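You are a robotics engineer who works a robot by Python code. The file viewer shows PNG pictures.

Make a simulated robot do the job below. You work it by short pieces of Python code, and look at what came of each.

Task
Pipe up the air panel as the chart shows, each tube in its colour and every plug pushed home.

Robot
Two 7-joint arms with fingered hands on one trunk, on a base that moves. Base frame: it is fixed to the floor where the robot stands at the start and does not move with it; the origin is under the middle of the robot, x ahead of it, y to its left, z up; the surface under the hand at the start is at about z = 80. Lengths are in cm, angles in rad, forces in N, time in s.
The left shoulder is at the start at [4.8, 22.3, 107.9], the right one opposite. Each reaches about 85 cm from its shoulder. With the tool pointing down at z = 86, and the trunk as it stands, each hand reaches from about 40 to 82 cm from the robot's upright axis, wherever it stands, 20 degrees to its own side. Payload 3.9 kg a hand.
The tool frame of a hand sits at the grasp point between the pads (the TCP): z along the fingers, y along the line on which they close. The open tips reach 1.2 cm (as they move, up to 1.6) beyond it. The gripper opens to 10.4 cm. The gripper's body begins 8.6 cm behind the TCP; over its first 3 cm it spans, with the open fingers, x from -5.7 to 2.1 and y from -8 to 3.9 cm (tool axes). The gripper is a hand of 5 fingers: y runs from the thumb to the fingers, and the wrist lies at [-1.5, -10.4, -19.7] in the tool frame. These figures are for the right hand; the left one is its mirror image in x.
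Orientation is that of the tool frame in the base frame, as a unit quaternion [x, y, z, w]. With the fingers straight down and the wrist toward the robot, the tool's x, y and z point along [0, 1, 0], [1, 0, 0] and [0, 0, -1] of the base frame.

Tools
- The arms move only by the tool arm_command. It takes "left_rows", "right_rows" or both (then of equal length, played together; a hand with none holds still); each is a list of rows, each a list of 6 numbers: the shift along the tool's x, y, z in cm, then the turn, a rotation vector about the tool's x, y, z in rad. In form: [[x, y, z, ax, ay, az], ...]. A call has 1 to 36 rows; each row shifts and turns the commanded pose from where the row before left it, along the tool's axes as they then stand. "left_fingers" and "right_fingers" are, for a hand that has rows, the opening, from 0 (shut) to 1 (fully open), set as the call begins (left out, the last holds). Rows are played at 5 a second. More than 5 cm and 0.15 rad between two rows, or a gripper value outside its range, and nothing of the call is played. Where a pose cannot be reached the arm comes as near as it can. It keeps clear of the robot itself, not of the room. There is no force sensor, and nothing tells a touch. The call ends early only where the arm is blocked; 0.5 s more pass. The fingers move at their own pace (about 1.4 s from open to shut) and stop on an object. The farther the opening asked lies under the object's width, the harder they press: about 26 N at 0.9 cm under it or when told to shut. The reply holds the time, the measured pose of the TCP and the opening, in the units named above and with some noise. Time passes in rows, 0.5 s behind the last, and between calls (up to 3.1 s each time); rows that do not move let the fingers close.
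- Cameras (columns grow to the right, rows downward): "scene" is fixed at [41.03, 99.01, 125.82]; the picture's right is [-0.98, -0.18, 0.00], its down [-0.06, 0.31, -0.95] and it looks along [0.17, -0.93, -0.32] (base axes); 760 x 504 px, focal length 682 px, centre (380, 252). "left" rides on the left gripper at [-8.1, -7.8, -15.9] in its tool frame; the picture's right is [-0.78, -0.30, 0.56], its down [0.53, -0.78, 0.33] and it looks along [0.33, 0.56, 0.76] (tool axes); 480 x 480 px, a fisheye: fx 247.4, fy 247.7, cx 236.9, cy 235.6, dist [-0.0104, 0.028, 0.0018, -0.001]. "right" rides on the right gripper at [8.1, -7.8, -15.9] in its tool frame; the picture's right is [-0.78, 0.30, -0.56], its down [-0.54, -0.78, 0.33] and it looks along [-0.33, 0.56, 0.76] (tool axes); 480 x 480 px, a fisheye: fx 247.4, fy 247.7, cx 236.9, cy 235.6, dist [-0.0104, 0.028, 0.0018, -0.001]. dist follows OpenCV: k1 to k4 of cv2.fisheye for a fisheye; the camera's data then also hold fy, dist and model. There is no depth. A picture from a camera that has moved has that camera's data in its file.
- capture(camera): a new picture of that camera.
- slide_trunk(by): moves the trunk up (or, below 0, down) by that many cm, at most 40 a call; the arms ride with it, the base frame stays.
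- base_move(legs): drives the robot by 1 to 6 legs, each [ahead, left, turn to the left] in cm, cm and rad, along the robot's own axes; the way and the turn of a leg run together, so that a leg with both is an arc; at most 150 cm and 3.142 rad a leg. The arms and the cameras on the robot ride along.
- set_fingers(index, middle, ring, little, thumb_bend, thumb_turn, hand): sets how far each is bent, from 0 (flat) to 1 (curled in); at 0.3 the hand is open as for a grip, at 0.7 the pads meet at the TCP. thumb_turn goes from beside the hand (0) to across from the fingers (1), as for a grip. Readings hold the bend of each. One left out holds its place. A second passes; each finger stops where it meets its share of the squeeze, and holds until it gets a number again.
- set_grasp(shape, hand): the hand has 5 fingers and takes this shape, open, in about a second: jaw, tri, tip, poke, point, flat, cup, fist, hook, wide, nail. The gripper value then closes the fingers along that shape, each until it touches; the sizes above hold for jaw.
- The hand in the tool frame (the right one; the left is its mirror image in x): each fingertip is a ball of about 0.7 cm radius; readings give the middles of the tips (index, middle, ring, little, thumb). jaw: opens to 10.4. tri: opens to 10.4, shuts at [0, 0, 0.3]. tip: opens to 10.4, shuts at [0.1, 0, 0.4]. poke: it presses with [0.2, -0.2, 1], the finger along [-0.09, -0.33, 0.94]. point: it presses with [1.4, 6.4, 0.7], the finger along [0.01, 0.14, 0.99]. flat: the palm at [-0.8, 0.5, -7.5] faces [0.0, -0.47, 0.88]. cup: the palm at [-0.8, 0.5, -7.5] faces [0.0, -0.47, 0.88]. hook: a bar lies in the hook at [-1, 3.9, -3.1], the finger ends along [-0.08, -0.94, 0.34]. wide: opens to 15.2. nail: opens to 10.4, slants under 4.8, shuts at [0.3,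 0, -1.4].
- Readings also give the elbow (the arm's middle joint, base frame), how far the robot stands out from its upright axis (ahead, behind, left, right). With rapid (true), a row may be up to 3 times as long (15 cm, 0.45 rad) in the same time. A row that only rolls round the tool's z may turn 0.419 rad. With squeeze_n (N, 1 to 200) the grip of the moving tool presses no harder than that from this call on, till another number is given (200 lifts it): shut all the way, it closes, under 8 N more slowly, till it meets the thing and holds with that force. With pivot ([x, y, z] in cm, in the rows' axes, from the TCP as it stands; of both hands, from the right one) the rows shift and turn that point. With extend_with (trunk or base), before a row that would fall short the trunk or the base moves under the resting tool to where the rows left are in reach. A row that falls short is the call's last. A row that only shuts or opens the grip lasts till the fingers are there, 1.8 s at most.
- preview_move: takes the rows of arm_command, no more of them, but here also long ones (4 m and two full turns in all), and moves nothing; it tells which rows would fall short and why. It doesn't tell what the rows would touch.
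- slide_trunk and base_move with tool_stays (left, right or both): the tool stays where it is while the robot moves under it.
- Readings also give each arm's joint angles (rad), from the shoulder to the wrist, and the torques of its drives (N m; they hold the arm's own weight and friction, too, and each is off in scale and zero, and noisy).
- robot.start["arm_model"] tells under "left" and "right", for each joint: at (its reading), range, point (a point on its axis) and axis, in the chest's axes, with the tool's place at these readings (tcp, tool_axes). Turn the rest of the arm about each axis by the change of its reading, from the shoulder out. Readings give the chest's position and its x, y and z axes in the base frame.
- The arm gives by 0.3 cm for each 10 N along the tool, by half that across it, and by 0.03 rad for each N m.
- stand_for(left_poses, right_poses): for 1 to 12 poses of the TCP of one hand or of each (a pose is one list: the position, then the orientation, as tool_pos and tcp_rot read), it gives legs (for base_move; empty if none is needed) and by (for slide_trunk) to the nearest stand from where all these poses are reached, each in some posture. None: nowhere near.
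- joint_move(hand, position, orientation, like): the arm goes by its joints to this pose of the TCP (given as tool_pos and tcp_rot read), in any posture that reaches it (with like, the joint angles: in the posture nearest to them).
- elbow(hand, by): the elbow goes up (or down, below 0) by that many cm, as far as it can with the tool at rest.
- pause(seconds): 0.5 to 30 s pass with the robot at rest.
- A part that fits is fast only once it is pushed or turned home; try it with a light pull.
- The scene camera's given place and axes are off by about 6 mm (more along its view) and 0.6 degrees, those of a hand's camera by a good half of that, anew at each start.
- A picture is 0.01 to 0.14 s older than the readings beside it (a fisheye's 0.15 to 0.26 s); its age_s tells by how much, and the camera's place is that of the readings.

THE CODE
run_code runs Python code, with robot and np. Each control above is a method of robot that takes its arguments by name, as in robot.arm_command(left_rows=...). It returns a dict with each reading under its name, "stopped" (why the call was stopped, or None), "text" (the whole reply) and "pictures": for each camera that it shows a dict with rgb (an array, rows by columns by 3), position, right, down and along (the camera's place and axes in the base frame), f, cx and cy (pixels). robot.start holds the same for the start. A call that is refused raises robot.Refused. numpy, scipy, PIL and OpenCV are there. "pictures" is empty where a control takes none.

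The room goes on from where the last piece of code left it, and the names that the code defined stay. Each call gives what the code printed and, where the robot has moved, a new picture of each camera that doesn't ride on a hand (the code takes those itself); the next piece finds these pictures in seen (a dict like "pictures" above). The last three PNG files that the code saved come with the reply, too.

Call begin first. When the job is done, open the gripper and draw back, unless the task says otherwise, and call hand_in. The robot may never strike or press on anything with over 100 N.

Request:
begin()

```text
The code runs in /workdir/runs/start0.
t: 0.0
left_tool_pos: [49.47, -9.59, 111.25]
left_tcp_rot: [0.708, 0.707, 0.0, -0.001]
left_width: 10.38
left_shape: jaw
left_bend: [0.3, 0.3, 0.3, 0.3, 0.3, 0.97]
left_fingertips: [[-0.55, 5.8, 0.28], [1.09, 5.91, 0.39], [2.77, 6.01, 0.04], [4.27, 5.72, -1.92], [0.0, -5.9, 0.19]]
left_joint angles: [1.946, -0.059, -1.096, 1.381, 1.045, -1.937, 1.243]
left_joint torques: [17.5, 1.75, 5.9, -0.11, -0.65, 0.25, -0.04]
left_elbow: [36.02, 18.37, 116.57]
right_tool_pos: [29.39, -41.78, 112.27]
right_tcp_rot: [0.707, 0.707, 0.0, -0.001]
right_width: 10.37
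right_shape: jaw
right_bend: [0.3, 0.3, 0.3, 0.3, 0.3, 0.97]
right_fingertips: [[0.64, 5.75, 0.34], [-1.12, 5.86, 0.42], [-2.85, 5.86, 0.05], [-4.37, 5.65, -1.91], [0.03, -6.01, 0.25]]
right_joint angles: [0.318, 1.504, 0.89, 2.1, 1.744, -1.97, 0.52]
right_joint torques: [4.26, 13.44, 4.04, -1.78, -0.3, 0.73, -0.07]
right_elbow: [6.2, -54.96, 107.38]
trunk travel left (down, up): [-20.0, 19.1]
robot x, y, heading: [-0.01, -0.31, -0.002]
stands out: [57.1, 41.5, 28.0, 62.0]
chest position: [0.85, -0.24, 108.39]
chest axes: [[0.9912, 0.0003, -0.1321], [0.0, 1.0, 0.0025], [0.1321, -0.0025, 0.9912]]
at 0 s; pictures: scene
```

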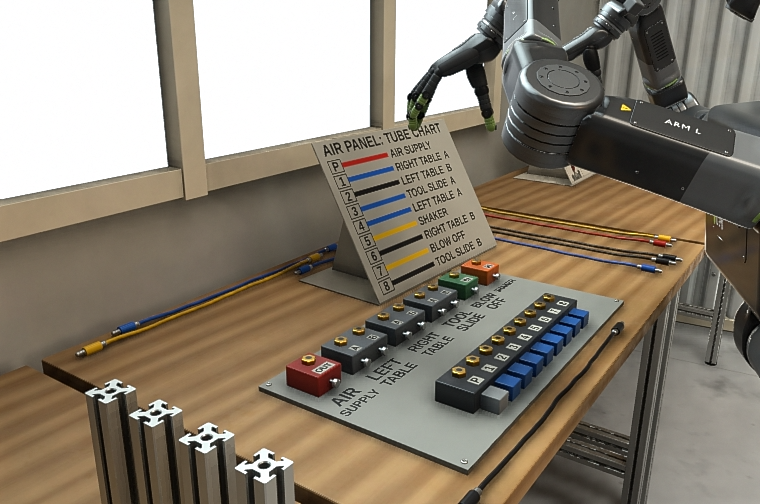

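```python
from PIL import Image
import cv2
print(robot.start.keys())
print(robot.start['arm_model'])
def save(p,name,s=1,crop=None):
    im=Image.fromarray(p['rgb'])
    if crop: im=im.crop(crop)
    if s!=1: im=im.resize((int(im.width*s),int(im.height*s)),Image.LANCZOS)
    im.save(name)
r=robot.capture(camera='left'); print(r['text']); pl=r['pictures']['left']; print({k:v for k,v in pl.items() if k!='rgb'})
r=robot.capture(camera='right'); pr=r['pictures']['right']
save(pl,'l.png',2);save(pr,'r.png',2)
ps=robot.start['pictures']['scene']; print({k:v for k,v in ps.items() if k!='rgb'})
save(ps,'s.png',3,(240,100,700,480))
```

```text
dict_keys(['stopped', 'text', 't', 'left_tool_pos', 'left_tcp_rot', 'left_width', 'left_shape', 'left_bend', 'left_fingertips', 'left_joint angles', 'left_joint torques', 'left_elbow', 'right_tool_pos', 'right_tcp_rot', 'right_width', 'right_shape', 'right_bend', 'right_fingertips', 'right_joint angles', 'right_joint torques', 'right_elbow', 'trunk travel left (down, up)', 'robot x, y, heading', 'stands out', 'chest position', 'chest axes', 'pictures', 'arm_model'])
{'left': {'at': [1.94517, -0.05952, -1.09607, 1.38021, 1.04615, -1.93714, 1.2425], 'range': [[-1.15192, 2.96706], [-0.40143, 2.56563], [-2.56563, 2.56563], [0.03491, 2.51327], [-2.86234, 2.86234], [-2.00713, 2.00713], [-3.00197, 3.00197]], 'point': [[3.91, 15.62, 0.01], [3.91, 22.58, 0.0], [13.04, 22.0, 3.59], [33.9, 18.88, 12.8], [35.45, 10.56, 17.92], [34.69, -7.57, 27.58], [38.55, -7.59, 23.67]], 'axis': [[-0.0003, -1.0, 0.0025], [-0.3665, 0.0024, 0.9304], [-0.9288, 0.0588, -0.366], [0.3005, -0.4585, -0.8363], [0.0371, 0.8818, -0.4701], [-0.6743, -0.3251, -0.663], [-0.7019, 0.003, 0.7123]], 'slides': [False, False, False, False, False, False, False], 'tcp': [47.64, -9.15, 9.42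], 'tool_axes': [[0.0001, 1.0, -0.0041], [0.9913, 0.0004, 0.1319], [0.1319, -0.0041, -0.9913]]}, 'right': {'at': [0.31782, 1.50447, 0.89012, 2.09928, 1.74306, -1.971, 0.51958], 'range': [[-1.15192, 2.96706], [-0.40143, 2.56563], [-2.56563, 2.56563], [0.03491, 2.51327], [-2.86234, 2.86234], [-2.00713, 2.00713], [-3.00197, 3.00197]], 'point': [[3.9, -15.08, 0.09], [3.9, -22.03, 0.11], [4.1, -31.84, -0.49], [5.27, -54.83, 0.0], [8.53, -52.14, 8.93], [14.62, -42.67, 26.14], [18.48, -42.68, 22.22]], 'axis': [[-0.0003, -1.0, 0.0025], [-0.9497, -0.0005, -0.3132], [0.0204, -0.998, -0.0604], [-0.9347, -0.0405, 0.353], [0.2961, 0.4607, 0.8367], [0.3538, -0.8666, 0.3519], [0.7018, -0.0028, -0.7124]], 'slides': [False, False, False, False, False, False, False], 'tcp': [27.57, -41.24, 7.95], 'tool_axes': [[-0.0001, 1.0, -0.004], [0.9913, 0.0006, 0.1317], [0.1317, -0.004, -0.9913]]}}
taken
{'position': array([ 41.54, -17.86, 127.04]), 'right': array([-0.2957, -0.7764, -0.5566]), 'down': array([-0.7777,  0.534 , -0.3317]), 'along': array([ 0.5547,  0.3348, -0.7617]), 'f': 247.4, 'cx': 236.9, 'cy': 235.6, 'fy': 247.7, 'dist': array([-0.0104,  0.028 ,  0.0018, -0.001 ]), 'model': 'fisheye', 'age_s': 0.199}
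{'position': array([ 41.03,  99.01, 125.82]), 'right': array([-0.9833, -0.1817,  0.    ]), 'down': array([-0.0574,  0.3107, -0.9488]), 'along': array([ 0.1724, -0.933 , -0.316 ]), 'f': 682.1, 'cx': 380.0, 'cy': 252.0, 'age_s': 0.116}
at 0 s; pictures: l.png, r.png, s.png
```

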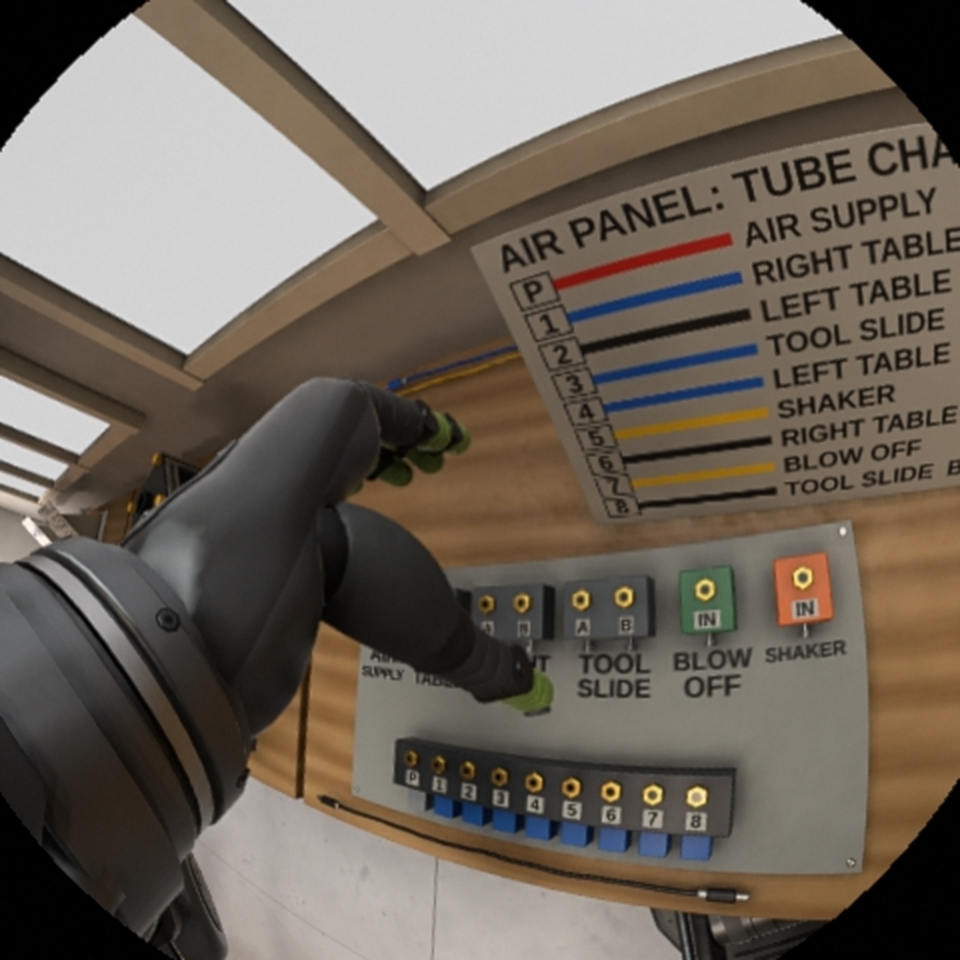

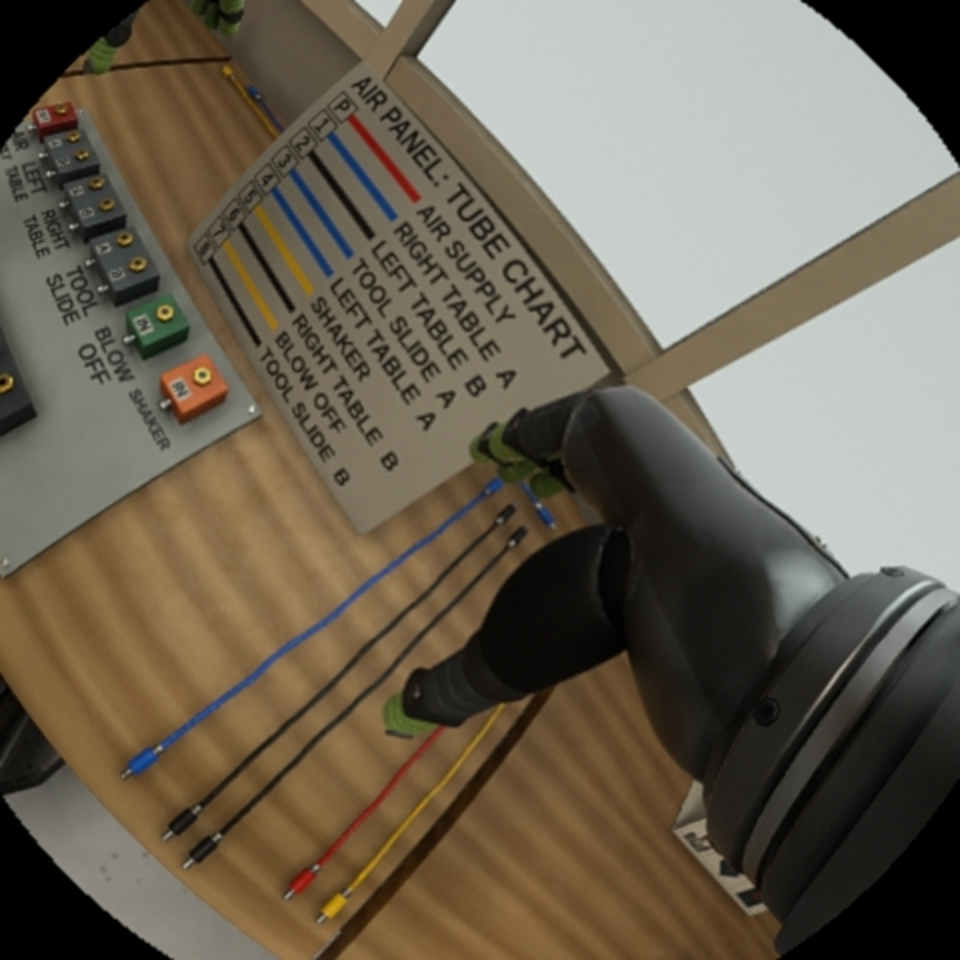

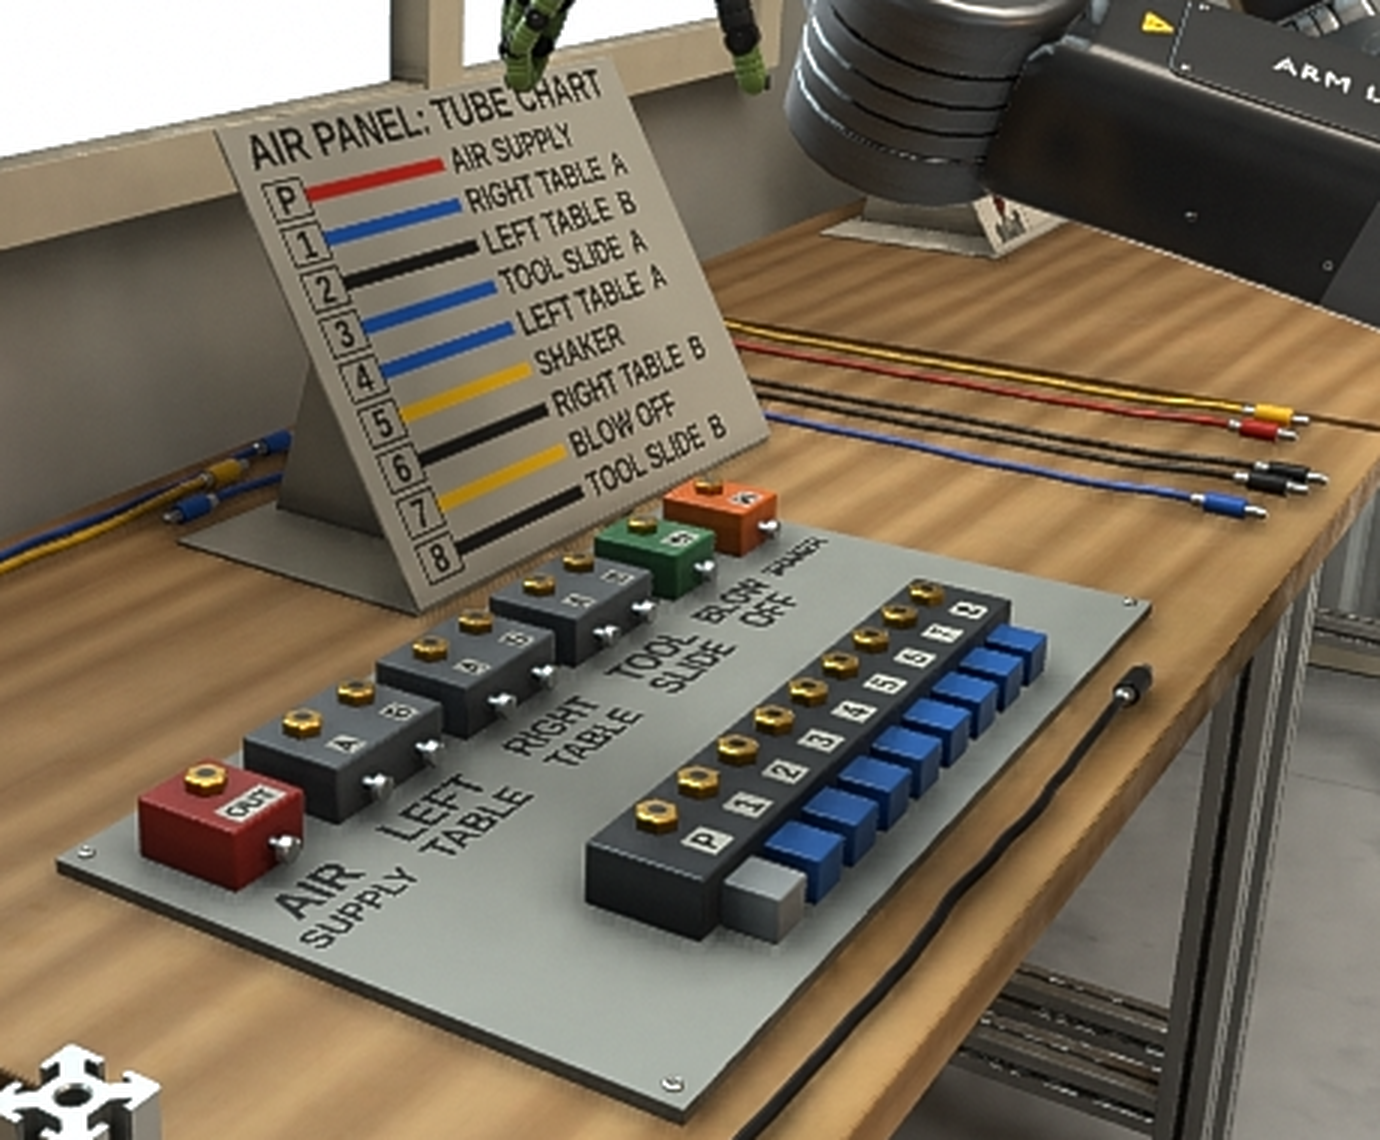

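```python
import time
from scipy.spatial.transform import Rotation as Rot
np.set_printoptions(precision=2,suppress=True,linewidth=160)
def camR(p): return np.array([p['right'],p['down'],p['along']]).T
def ray(p,uv):
    u,v=uv
    if p.get('model')=='fisheye':
        x=(u-p['cx'])/p['f']; y=(v-p['cy'])/p['fy']; td=np.hypot(x,y); th=td; k=p['dist']
        for _ in range(20):
            th=td/(1+k[0]*th**2+k[1]*th**4+k[2]*th**6+k[3]*th**8)
        d=np.array([x/td*np.sin(th),y/td*np.sin(th),np.cos(th)])
    else:
        d=np.array([(u-p['cx'])/p['f'],(v-p['cy'])/p['f'],1.])
    d=camR(p)@d
    return np.array(p['position'],float),d/np.linalg.norm(d)
def proj(p,X):
    X=np.asarray(X,float)
    c=(X-p['position'])@camR(p)
    if p.get('model')=='fisheye':
        r=np.hypot(c[...,0],c[...,1])+1e-12; th=np.arctan2(r,c[...,2]);k=p['dist']
        td=th*(1+k[0]*th**2+k[1]*th**4+k[2]*th**6+k[3]*th**8)
        return np.stack([p['cx']+p['f']*td*c[...,0]/r,p['cy']+p['fy']*td*c[...,1]/r],-1)
    return np.stack([p['cx']+p['f']*c[...,0]/c[...,2],p['cy']+p['f']*c[...,1]/c[...,2]],-1)
def onz(p,uv,z):
    o,d=ray(p,uv); return o+d*(z-o[2])/d[2]
def tri(obs):
    A=np.zeros((3,3));b=np.zeros(3);rs=[ray(p,uv) for p,uv in obs]
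    for o,d in rs:
        M=np.eye(3)-np.outer(d,d);A+=M;b+=M@o
    X=np.linalg.solve(A,b)
    return X,np.array([np.linalg.norm(np.cross(X-o,d)) for o,d in rs])
S=lambda u,v:(240+(u+.5)/3-.5,100+(v+.5)/3-.5)
H=lambda u,v:((u+.5)/2-.5,(v+.5)/2-.5)
print('shaker',tri([(ps,S(708,485)),(pl,H(802,578)),(pr,H(203,376))]))
print('blow',tri([(ps,S(642,523)),(pl,H(705,589)),(pr,H(165,313))]))
print('8',tri([(ps,S(927,591)),(pl,H(696,796)),(pr,H(4,382))]))
print('P',tri([(ps,S(655,813)),(pl,H(411,758))]))
print('out',tri([(ps,S(204,775)),(pr,H(62,109))]))
print('screw',tri([(ps,S(1129,601)),(pl,H(851,862)),(pr,H(5,563))]))
print('blue plug',tri([(ps,S(1225,506)),(pr,H(143,761))]))
print('red plug',tri([(ps,S(1258,430)),(pr,H(301,882))]))
def ortho(p,x0,x1,y0,y1,z,res=20):
    # picture: up = +x, left = +y
    xs=np.arange(x1,x0,-1/res); ys=np.arange(y1,y0,-1/res)
    G=np.stack(np.broadcast_arrays(xs[:,None],ys[None,:],z),-1)
    uv=proj(p,G).astype(np.float32)
    return cv2.remap(p['rgb'],uv[...,0],uv[...,1],cv2.INTER_CUBIC)
def grid(im,x0,x1,y0,y1,res,step=5):
    im=im.copy()
    for x in np.arange(np.ceil(x0/step)*step,x1,step):
        r=int(round((x1-x)*res)); cv2.line(im,(0,r),(12,r),(255,255,255),1); cv2.putText(im,'%g'%x,(14,r+4),0,.45,(255,255,255),1)
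        for y in np.arange(np.ceil(y0/step)*step,y1,step):
            c=int(round((y1-y)*res)); cv2.circle(im,(c,r),1,(0,255,255),-1)
    for y in np.arange(np.ceil(y0/step)*step,y1,step):
        c=int(round((y1-y)*res)); cv2.line(im,(c,0),(c,12),(255,255,255),1); cv2.putText(im,'%g'%y,(c-10,26),0,.45,(255,255,255),1)
    return im
B=(20,100,-80,60)
for n,p in (('s',ps),('l',pl),('r',pr)):
    Image.fromarray(grid(ortho(p,*B,80.5,10),*B,10)).save(n+'.png')
```

```text
shaker (array([ 45.26, -22.53,  83.8 ]), array([0.13, 0.35, 0.45]))
blow (array([ 48.73, -14.76,  83.87]), array([0.13, 0.47, 0.57]))
8 (array([32.75, -6.91, 83.87]), array([0.13, 0.51, 0.54]))
P (array([45.56, 20.49, 83.85]), array([0.17, 0.17]))
out (array([64.69, 21.66, 84.16]), array([0.36, 0.36]))
screw (array([ 20.4 , -16.44,  80.32]), array([0.27, 0.53, 0.75]))
blue plug (array([ 11.56, -35.43,  80.21]), array([0.43, 0.43]))
red plug (array([  6.06, -53.16,  80.28]), array([0.52, 0.52]))
at 0 s; pictures: s.png, l.png, r.png
```

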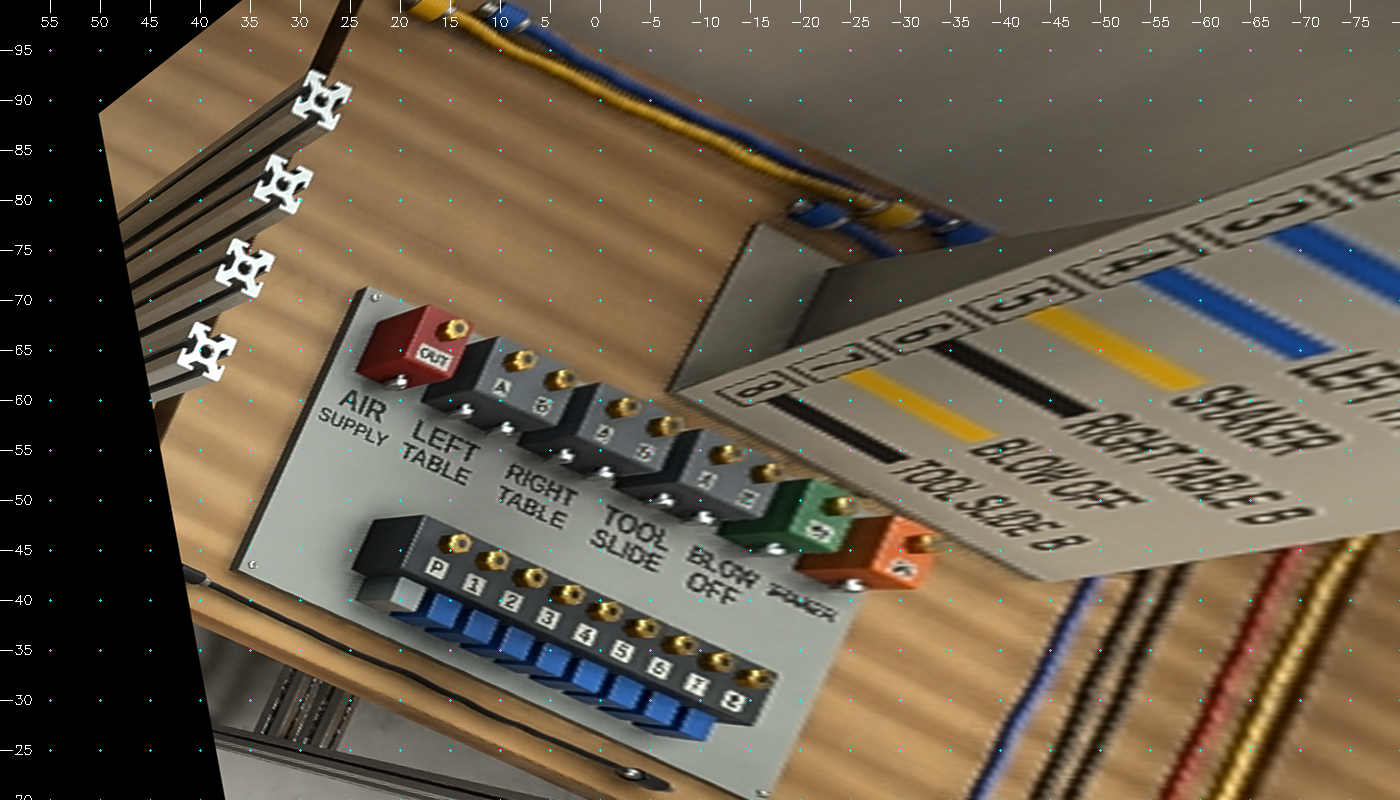

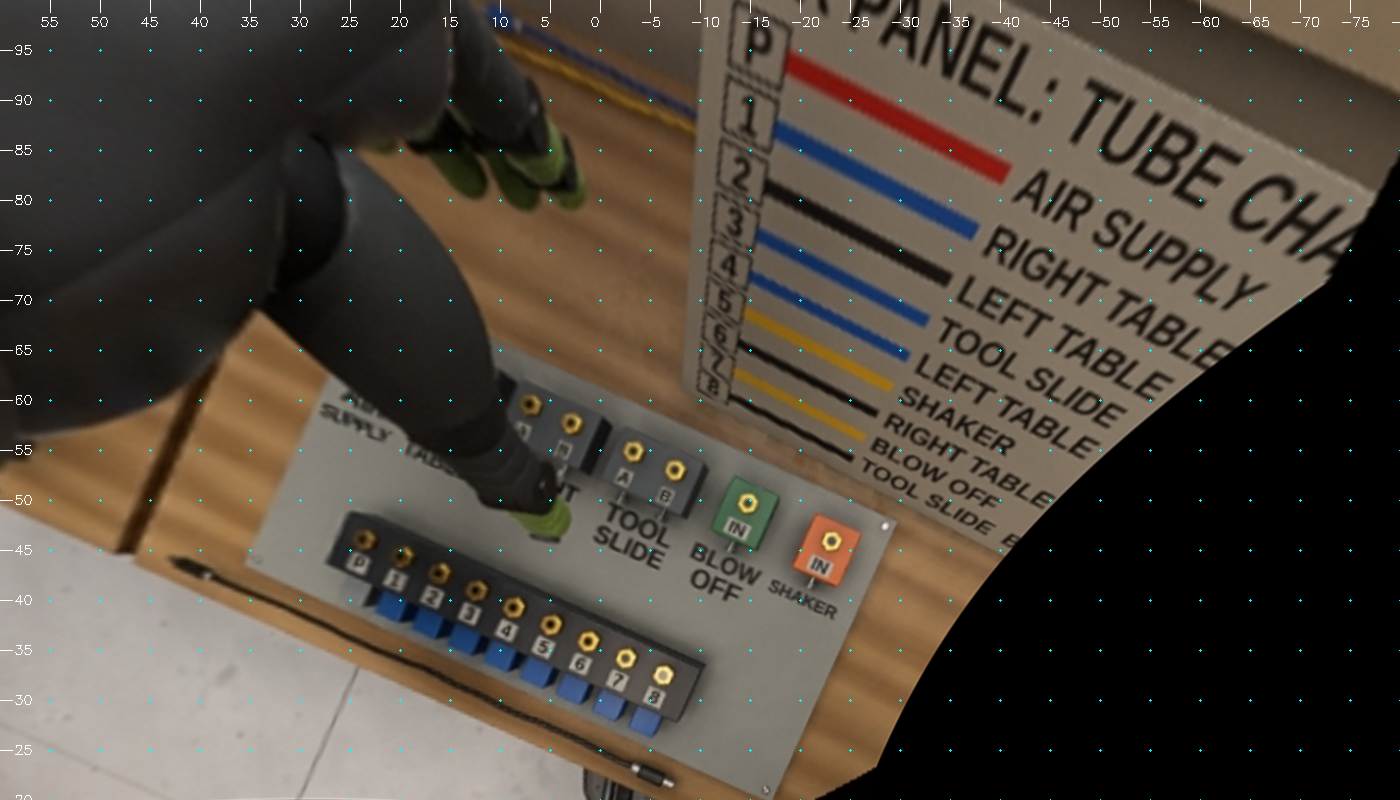

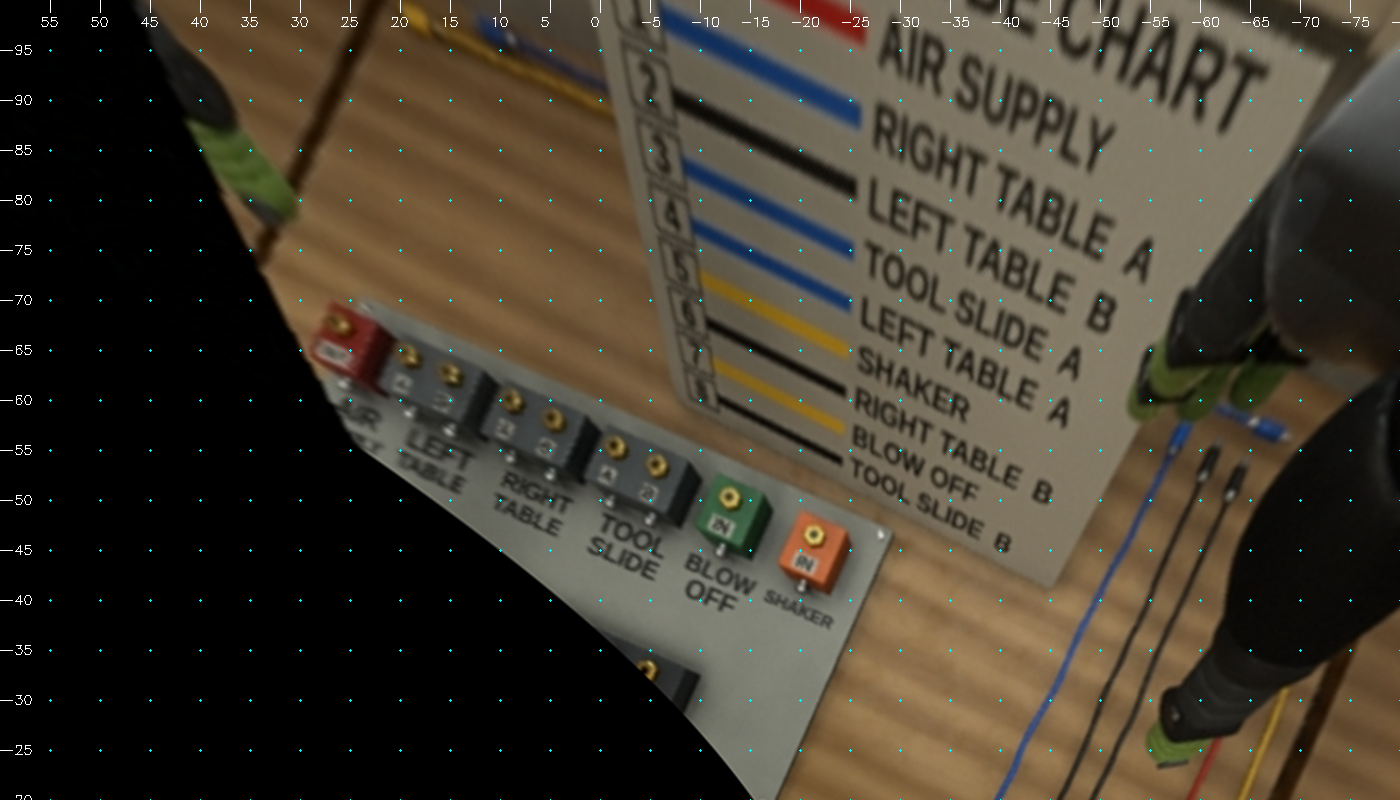

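```python
TH=np.radians(-25.06)
RT=Rot.from_euler('z',TH).as_matrix()   # table->base
def toT(X): return np.asarray(X,float)@RT
def toB(X): return np.asarray(X,float)@RT.T
last=robot.start
def upd(r):
    global last
    if 'left_tool_pos' in r: last=r
    if r.get('stopped'): print('STOPPED:',r['stopped'])
    return r
def pose(h,r=None):
    r=r or last
    return toT(r[h+'_tool_pos']), RT.T@Rot.from_quat(r[h+'_tcp_rot']).as_matrix()
def camT(p):
    q=dict(p)
    for k in ('position','right','down','along'): q[k]=toT(p[k])
    return q
def mkrows(p0,R0,way,ds=2.5,da=0.12):
    rows=[]
    for p1,R1 in way:
        p1=np.asarray(p1,float)
        rv=Rot.from_matrix(R0.T@R1).as_rotvec()
        n=max(1,int(np.ceil(max(np.linalg.norm(p1-p0)/ds,np.linalg.norm(rv)/da))))
        R=R0
        for i in range(n):
            rows.append([float(v) for v in np.r_[R.T@(p1-p0)/n,rv/n]])
            R=R@Rot.from_rotvec(rv/n).as_matrix()
        p0,R0=p1,R1
    return rows
def play(h,rows,f=None,**kw):
    for i in range(0,len(rows),36):
        a={h+'_rows':rows[i:i+36]}
        if f is not None and i==0: a[h+'_fingers']=float(f)
        r=upd(robot.arm_command(**a,**kw))
        if r.get('stopped'): break
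    return r
def go(h,p=None,R=None,f=None,ds=2.5,da=0.12,way=None,**kw):
    p0,R0=pose(h)
    way=way or [(p0 if p is None else p,R0 if R is None else R)]
    r=play(h,mkrows(p0,R0,way,ds,da),f,**kw)
    p1,R1=pose(h); e=np.linalg.norm(p1-way[-1][0]); a=Rot.from_matrix(R1.T@way[-1][1]).magnitude()
    if e>0.4 or a>0.03: print('off by %.2f cm %.3f rad'%(e,a))
    return r
def prev(h,p=None,R=None,way=None):
    p0,R0=pose(h)
    way=way or [(p0 if p is None else p,R0 if R is None else R)]
    return robot.preview_move(**{h+'_rows':mkrows(p0,R0,way,1000,1.5)})['text']
def rot(ax,deg): return Rot.from_euler(ax,deg,degrees=True).as_matrix()
RD=np.array([[0,1,0],[1,0,0],[0,0,-1.]]).T
def cap(c):
    r=robot.capture(camera=c); p=camT(r['pictures'][c])
    if c!='scene': p['hand']=c; p['tool']=pose(c)
    return p
def st():
    for h in ('left','right'):
        p,R=pose(h); print(h,p,'x',R[:,0],'y',R[:,1],'z',R[:,2],'w',last[h+'_width'],'q',np.array(last[h+'_joint angles']),'elb',toT(last[h+'_elbow']))
    b=last['robot x, y, heading']; print('base',toT([b[0],b[1],0])[:2],np.degrees(b[2]-TH).round(1),'trunk',last['trunk travel left (down, up)'],'t',last['t'])
st()
p,R=pose('right')
print(prev('right',p+[-10,0,0],rot('z',-140)@R))
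print(robot.capture(camera='scene').keys())
```

```text
left [ 48.88  12.27 111.25] x [-0.42  0.91  0.  ] y [ 0.91  0.42 -0.  ] z [-0.  0. -1.] w 10.38 q [ 1.95 -0.06 -1.1   1.38  1.04 -1.94  1.24] elb [ 24.85  31.9  116.57]
right [ 44.32 -25.4  112.27] x [-0.42  0.91  0.  ] y [ 0.91  0.42 -0.  ] z [-0.  0. -1.] w 10.37 q [ 0.32  1.5   0.89  2.1   1.74 -1.97  0.52] elb [ 28.9  -47.16 107.38]
base [ 0.12 -0.29] 24.9 trunk [-20.0, 19.1] t 0.0
right hand would fall short: row 1, 2 (row 1: joint 6 at its end (1 is at the shoulder); short by 4.1 cm and 0.995 rad; another posture of the arm reaches the last pose; with extend_with the robot looks for a place from which the rows are in reach)
right fingertips at the last pose, as now bent (base frame): [[16.2, -41.6, 112.1], [15.0, -40.4, 112.0], [13.9, -39.1, 112.4], [13.1, -37.8, 114.3], [24.7, -33.7, 112.2]]
dict_keys(['stopped', 'text', 'taken', 'pictures'])
at 0 s; pictures: scene
```

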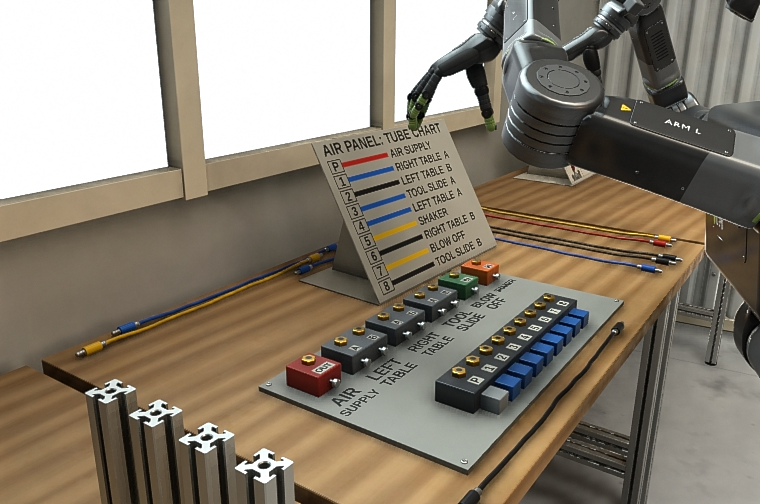

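```python
p,R=pose('right')
for dp,ang in (([-15,-10,0],-70),([-25,-25,0],-90),([-35,-35,0],-110),([-45,-35,0],-130)):
    print(dp,ang,prev('right',p+dp,rot('z',ang)@R).split('\n')[0])
```

```text
[-15, -10, 0] -70 right hand would fall short: row 1 (row 1: joint 1, 6 at its end (1 is at the shoulder); short by 14.1 cm and 0.96 rad; another posture of the arm reaches the last pose; with extend_with the robot looks for a place from which the rows are in reach)
[-25, -25, 0] -90 right hand would fall short: row 1, 2 (row 1: joint 1, 6 at its end (1 is at the shoulder); short by 11.7 cm and 0.524 rad; another posture of the arm reaches the last pose; with extend_with the robot looks for a place from which the rows are in reach)
[-35, -35, 0] -110 right hand would fall short: row 1, 2 (row 1: joint 1, 6 at its end (1 is at the shoulder); short by 17.8 cm and 0.681 rad; another posture of the arm reaches the last pose; with extend_with the robot looks for a place from which the rows are in reach)
[-45, -35, 0] -130 right hand would fall short: row 1, 2 (row 1: joint 1, 6 at its end (1 is at the shoulder); short by 22.3 cm and 0.89 rad; another posture of the arm reaches the last pose; with extend_with the robot looks for a place from which the rows are in reach)
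at 0 s; pictures: scene
```

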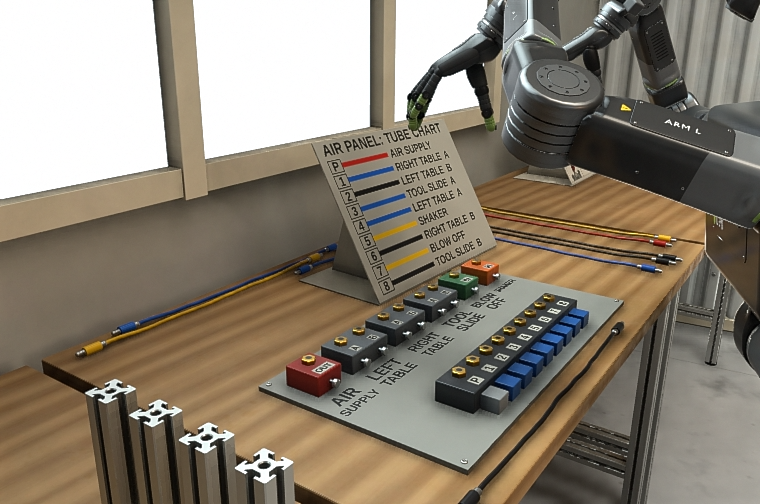

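```python
AM=robot.start['arm_model']
def rodr(a,t):
    K=np.array([[0,-a[2],a[1]],[a[2],0,-a[0]],[-a[1],a[0],0]]); return np.eye(3)+np.sin(t)*K+(1-np.cos(t))*K@K
MD={h:dict(at=np.array(AM[h]['at']),rg=np.array(AM[h]['range']),pt=np.array(AM[h]['point']),ax=np.array(AM[h]['axis'])/np.linalg.norm(AM[h]['axis'],axis=1)[:,None],tcp=np.array(AM[h]['tcp']),R=Rot.from_matrix(np.array(AM[h]['tool_axes']).T).as_matrix()) for h in AM}
def chest(r=None):
    r=r or last
    return toT(r['chest position']), RT.T@np.array(r['chest axes']).T
def fk(h,q,ch=None):
    m=MD[h]; t,R=ch or chest(); pts=[];axs=[]
    for i in range(7):
        pts.append(R@m['pt'][i]+t); axs.append(R@m['ax'][i])
        Ri=rodr(m['ax'][i],q[i]-m['at'][i]); t=t+R@(m['pt'][i]-Ri@m['pt'][i]); R=R@Ri
    return R@m['tcp']+t,R@m['R'],np.array(pts),np.array(axs)
def ik(h,p,R,q0,ch=None,it=80,mg=0.05,cen=0.0):
    m=MD[h]; q=np.array(q0,float); lo=m['rg'][:,0]+mg; hi=m['rg'][:,1]-mg; q=np.clip(q,lo,hi); ch=ch or chest()
    for k in range(it):
        pp,RR,pts,axs=fk(h,q,ch)
        e=np.r_[(p-pp)/30,Rot.from_matrix(R@RR.T).as_rotvec()]
        n=np.linalg.norm(e)
        if n<1e-3 and (cen==0 or k>25): break
        J=np.r_[np.cross(axs,pp-pts).T/30,axs.T]
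        if n>0.5: e=e*0.5/n
        for _ in range(3):
            Ji=J.T@np.linalg.inv(J@J.T+1e-3*np.eye(6)); dq=Ji@e
            if cen and k<25:
                u=(q-(lo+hi)/2)/((hi-lo)/2); dq=dq-(np.eye(7)-np.linalg.pinv(J)@J)@(cen*u**3)*(np.abs(J).sum(0)>0)
            b=((q+dq<lo)&(q<=lo+1e-6))|((q+dq>hi)&(q>=hi-1e-6))
            if not b.any(): break
            J[:,b]=0
        q=np.clip(q+dq,lo,hi)
    return q,n
def margin(h,q): return np.min(np.r_[q-MD[h]['rg'][:,0],MD[h]['rg'][:,1]-q])
def iks(h,p,R,ch=None,N=20,seed=0):
    rg=MD[h]['rg']; g=np.random.default_rng(seed); out=[]
    for i in range(N):
        q,n=ik(h,np.array(p,float),R,g.uniform(rg[:,0],rg[:,1])*0.8,ch,cen=0.5)
        if n<3e-3 and not any(np.abs(q-o).max()<0.4 for o in out): out.append(q)
    return sorted(out,key=lambda q:-margin(h,q))
for h in ('left','right'):
    p,R,pts,axs=fk(h,last[h+'_joint angles']); print(p,pose(h)[0],(pts-p)@R,axs@R,sep='\n')
t0=time.time()
p,R=pose('right')
for q in iks('right',p+[-25,-25,0],rot('z',-90)@R): print(q,margin('right',q),fk('right',q)[2][3])
print(time.time()-t0)
```

```text
[ 48.66  12.4  111.47]
[ 48.88  12.27 111.25]
[[ 24.82 -44.59   3.4 ]
 [ 31.78 -44.58   3.38]
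 [ 31.18 -35.05   1.04]
 [ 28.02 -13.15  -5.29]
 [ 19.68 -10.95 -10.12]
 [  1.5  -10.44 -19.71]
 [  1.5   -7.13 -15.33]]
[[-1.   -0.    0.  ]
 [-0.   -0.24 -0.97]
 [ 0.06 -0.97  0.24]
 [-0.45  0.19  0.87]
 [ 0.88 -0.02  0.47]
 [-0.32 -0.76  0.57]
 [-0.   -0.6  -0.8 ]]
[ 44.04 -25.17 112.52]
[ 44.32 -25.4  112.27]
[[ 26.18 -24.46   4.57]
 [ 19.23 -24.47   4.57]
 [  9.42 -24.37   5.23]
 [-13.57 -23.18   4.98]
 [-10.91 -18.76  -3.45]
 [ -1.5  -10.44 -19.73]
 [ -1.5   -7.13 -15.34]]
[[-1.   -0.    0.  ]
 [ 0.   -0.98  0.19]
 [-1.    0.01  0.07]
 [-0.04 -0.88 -0.47]
 [ 0.46  0.4  -0.79]
 [-0.87  0.4  -0.3 ]
 [ 0.    0.6   0.8 ]]
[2.52 0.4  0.57 2.15 1.29 1.44 1.73] 0.36507589342903124 [ 36.92 -22.39 130.76]
[ 2.48  0.45  0.55  2.15 -1.82 -1.5  -1.42] 0.3649769771406004 [ 37.77 -23.57 129.6 ]
1.1566162109375
at 0 s; pictures: none, as the robot has not moved
```

```python
t0=time.time()
r=upd(robot.base_move(legs=[[-20,0,0],[0,0,float(TH)]])); st(); print(time.time()-t0)
pl=cap('left');pr=cap('right');save(pl,'l.png',2);save(pr,'r.png',2)
```

```text
left [ 31.72 -18.58 111.13] x [0.01 1.   0.  ] y [ 1.   -0.01 -0.  ] z [-0.  0. -1.] w 10.36 q [ 1.95 -0.06 -1.1   1.38  1.05 -1.94  1.24] elb [ 18.62  10.11 116.78]
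right [ 11.25 -50.44 112.28] x [0.01 1.   0.  ] y [ 1.   -0.01 -0.  ] z [-0.  0. -1.] w 10.38 q [ 0.32  1.5   0.89  2.1   1.74 -1.97  0.52] elb [-12.27 -63.46 107.49]
base [-17.75  -8.06] -0.6 trunk [-20.0, 19.1] t 3.0
2.123183250427246
at 3 s; pictures: scene, l.png, r.png
```

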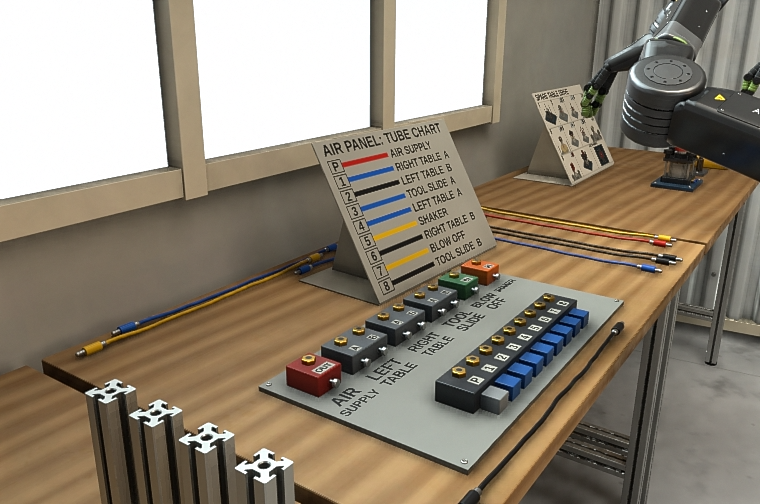

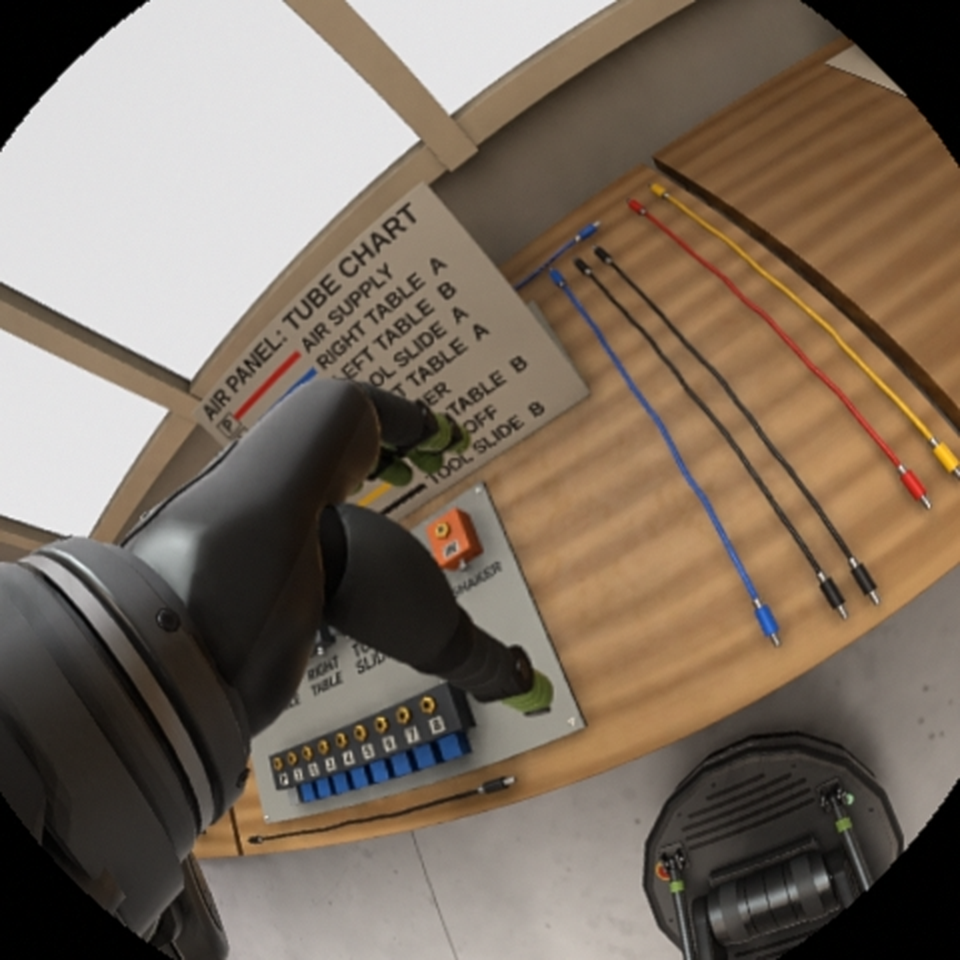

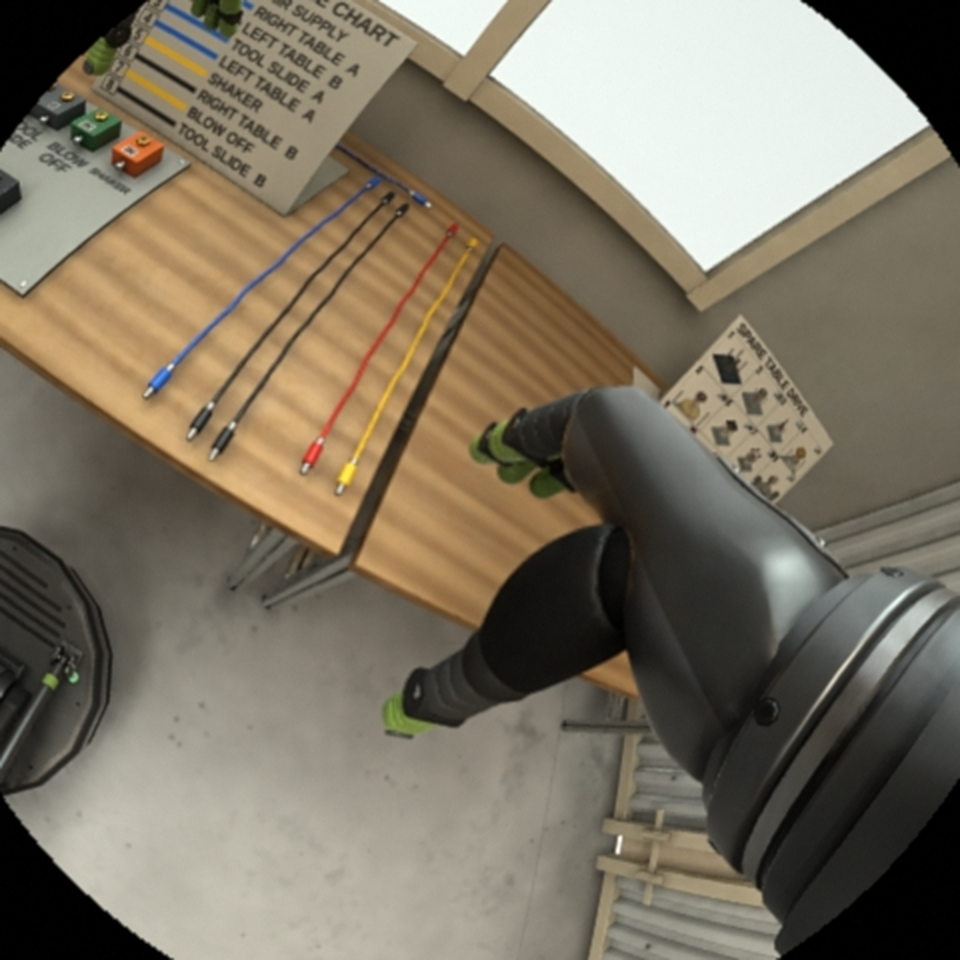

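```python
Z=[[0,0,0,0,0,0]]
ims=[]
for sh in ('tip','tri','nail','jaw'):
    r=upd(robot.set_grasp(shape=sh,hand='right'))
    row=[]
    for f in (0.3,0.13,0.0):
        r=play('right',Z*2,f)
        r=upd(robot.pause(seconds=1))
        print(sh,f,r['right_width'],r['right_bend'],r['right_fingertips'])
        if f==0.13: ims.append(cap('right')['rgb'])
Image.fromarray(np.vstack([np.hstack(ims[:2]),np.hstack(ims[2:])])).resize((1440,1440),Image.LANCZOS).save('a.png')
st()
```

```text
tip 0.3 3.13 [0.58, 0.93, 0.95, 0.96, 0.58, 1.0] [[0.0, 2.17, 0.42], [-0.92, -0.35, -4.66], [-2.57, -0.72, -5.5], [-3.75, -0.83, -6.15], [0.06, -2.41, 0.25]]
tip 0.13 1.35 [0.64, 0.93, 0.95, 0.96, 0.65, 1.0] [[0.11, 1.4, 0.4], [-0.92, -0.35, -4.66], [-2.5, -0.68, -5.6], [-3.54, -0.82, -6.2], [-0.01, -1.45, 0.26]]
tip 0.0 0.01 [0.73, 0.99, 1.0, 1.0, 0.71, 1.0] [[0.39, -0.81, -0.04], [-0.89, -0.17, -5.58], [-2.5, -0.46, -6.43], [-3.55, -0.6, -6.88], [-0.63, 0.34, -0.14]]
tri 0.3 3.21 [0.58, 0.58, 0.95, 0.96, 0.57, 1.0] [[0.89, 2.19, 0.37], [-0.87, 2.33, 0.4], [-2.42, -0.67, -5.51], [-3.58, -0.78, -6.24], [-0.05, -2.32, 0.18]]
tri 0.13 1.13 [0.64, 0.65, 0.95, 0.96, 0.66, 1.0] [[0.89, 1.42, 0.43], [-0.91, 1.42, 0.34], [-2.42, -0.67, -5.51], [-3.78, -0.82, -6.18], [-0.03, -1.49, 0.39]]
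tri 0.0 0.01 [0.7, 0.71, 1.0, 1.0, 0.7, 1.0] [[0.78, 0.34, 0.4], [-0.96, 0.24, 0.28], [-2.41, -0.58, -6.5], [-3.74, -0.59, -6.99], [-0.14, 0.18, 0.08]]
nail 0.3 3.11 [0.7, 0.93, 0.95, 0.96, 0.5, 1.0] [[0.21, 2.42, -1.44], [-0.86, -0.41, -4.7], [-2.45, -0.7, -5.53], [-3.56, -0.76, -6.18], [0.17, -2.27, -1.5]]
nail 0.13 1.38 [0.73, 0.93, 0.95, 0.96, 0.5, 1.0] [[0.26, 1.4, -1.44], [-0.86, -0.41, -4.7], [-2.45, -0.7, -5.53], [-3.66, -0.86, -6.17], [0.26, -1.43, -1.45]]
nail 0.0 0.0 [0.77, 1.0, 1.0, 1.0, 0.52, 1.0] [[0.47, 0.26, -1.42], [-0.94, -0.33, -5.81], [-2.5, -0.51, -6.42], [-3.72, -0.55, -6.95], [0.24, -0.58, -1.46]]
jaw 0.3 3.26 [0.59, 0.59, 0.58, 0.58, 0.57, 1.0] [[0.73, 2.2, 0.43], [-1.11, 2.21, 0.41], [-2.74, 2.35, -0.06], [-4.35, 2.55, -1.18], [-0.06, -2.35, 0.27]]
jaw 0.13 1.27 [0.65, 0.65, 0.64, 0.65, 0.65, 1.0] [[0.67, 1.28, 0.42], [-1.11, 1.38, 0.45], [-2.71, 1.49, 0.02], [-4.27, 1.63, -1.23], [-0.09, -1.57, 0.32]]
jaw 0.0 0.02 [0.71, 0.71, 0.71, 0.71, 0.73, 1.0] [[0.65, -0.05, 0.32], [-1.23, 0.32, 0.31], [-2.61, 0.38, -0.05], [-4.22, 0.61, -1.13], [-0.23, 0.44, -0.12]]
left [ 31.69 -18.63 111.14] x [0.01 1.   0.  ] y [ 1.   -0.01 -0.  ] z [-0.  0. -1.] w 10.36 q [ 1.95 -0.06 -1.1   1.38  1.05 -1.94  1.24] elb [ 18.92   9.9  116.64]
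right [ 11.12 -50.22 112.38] x [0.01 1.   0.  ] y [ 1.   -0.01 -0.  ] z [-0.  0. -1.] w 0.02 q [ 0.32  1.51  0.89  2.1   1.75 -1.97  0.53] elb [-12.08 -63.47 107.69]
base [-17.75  -8.06] -0.6 trunk [-20.0, 19.1] t 39.6
at 40 s; pictures: scene, a.png
```

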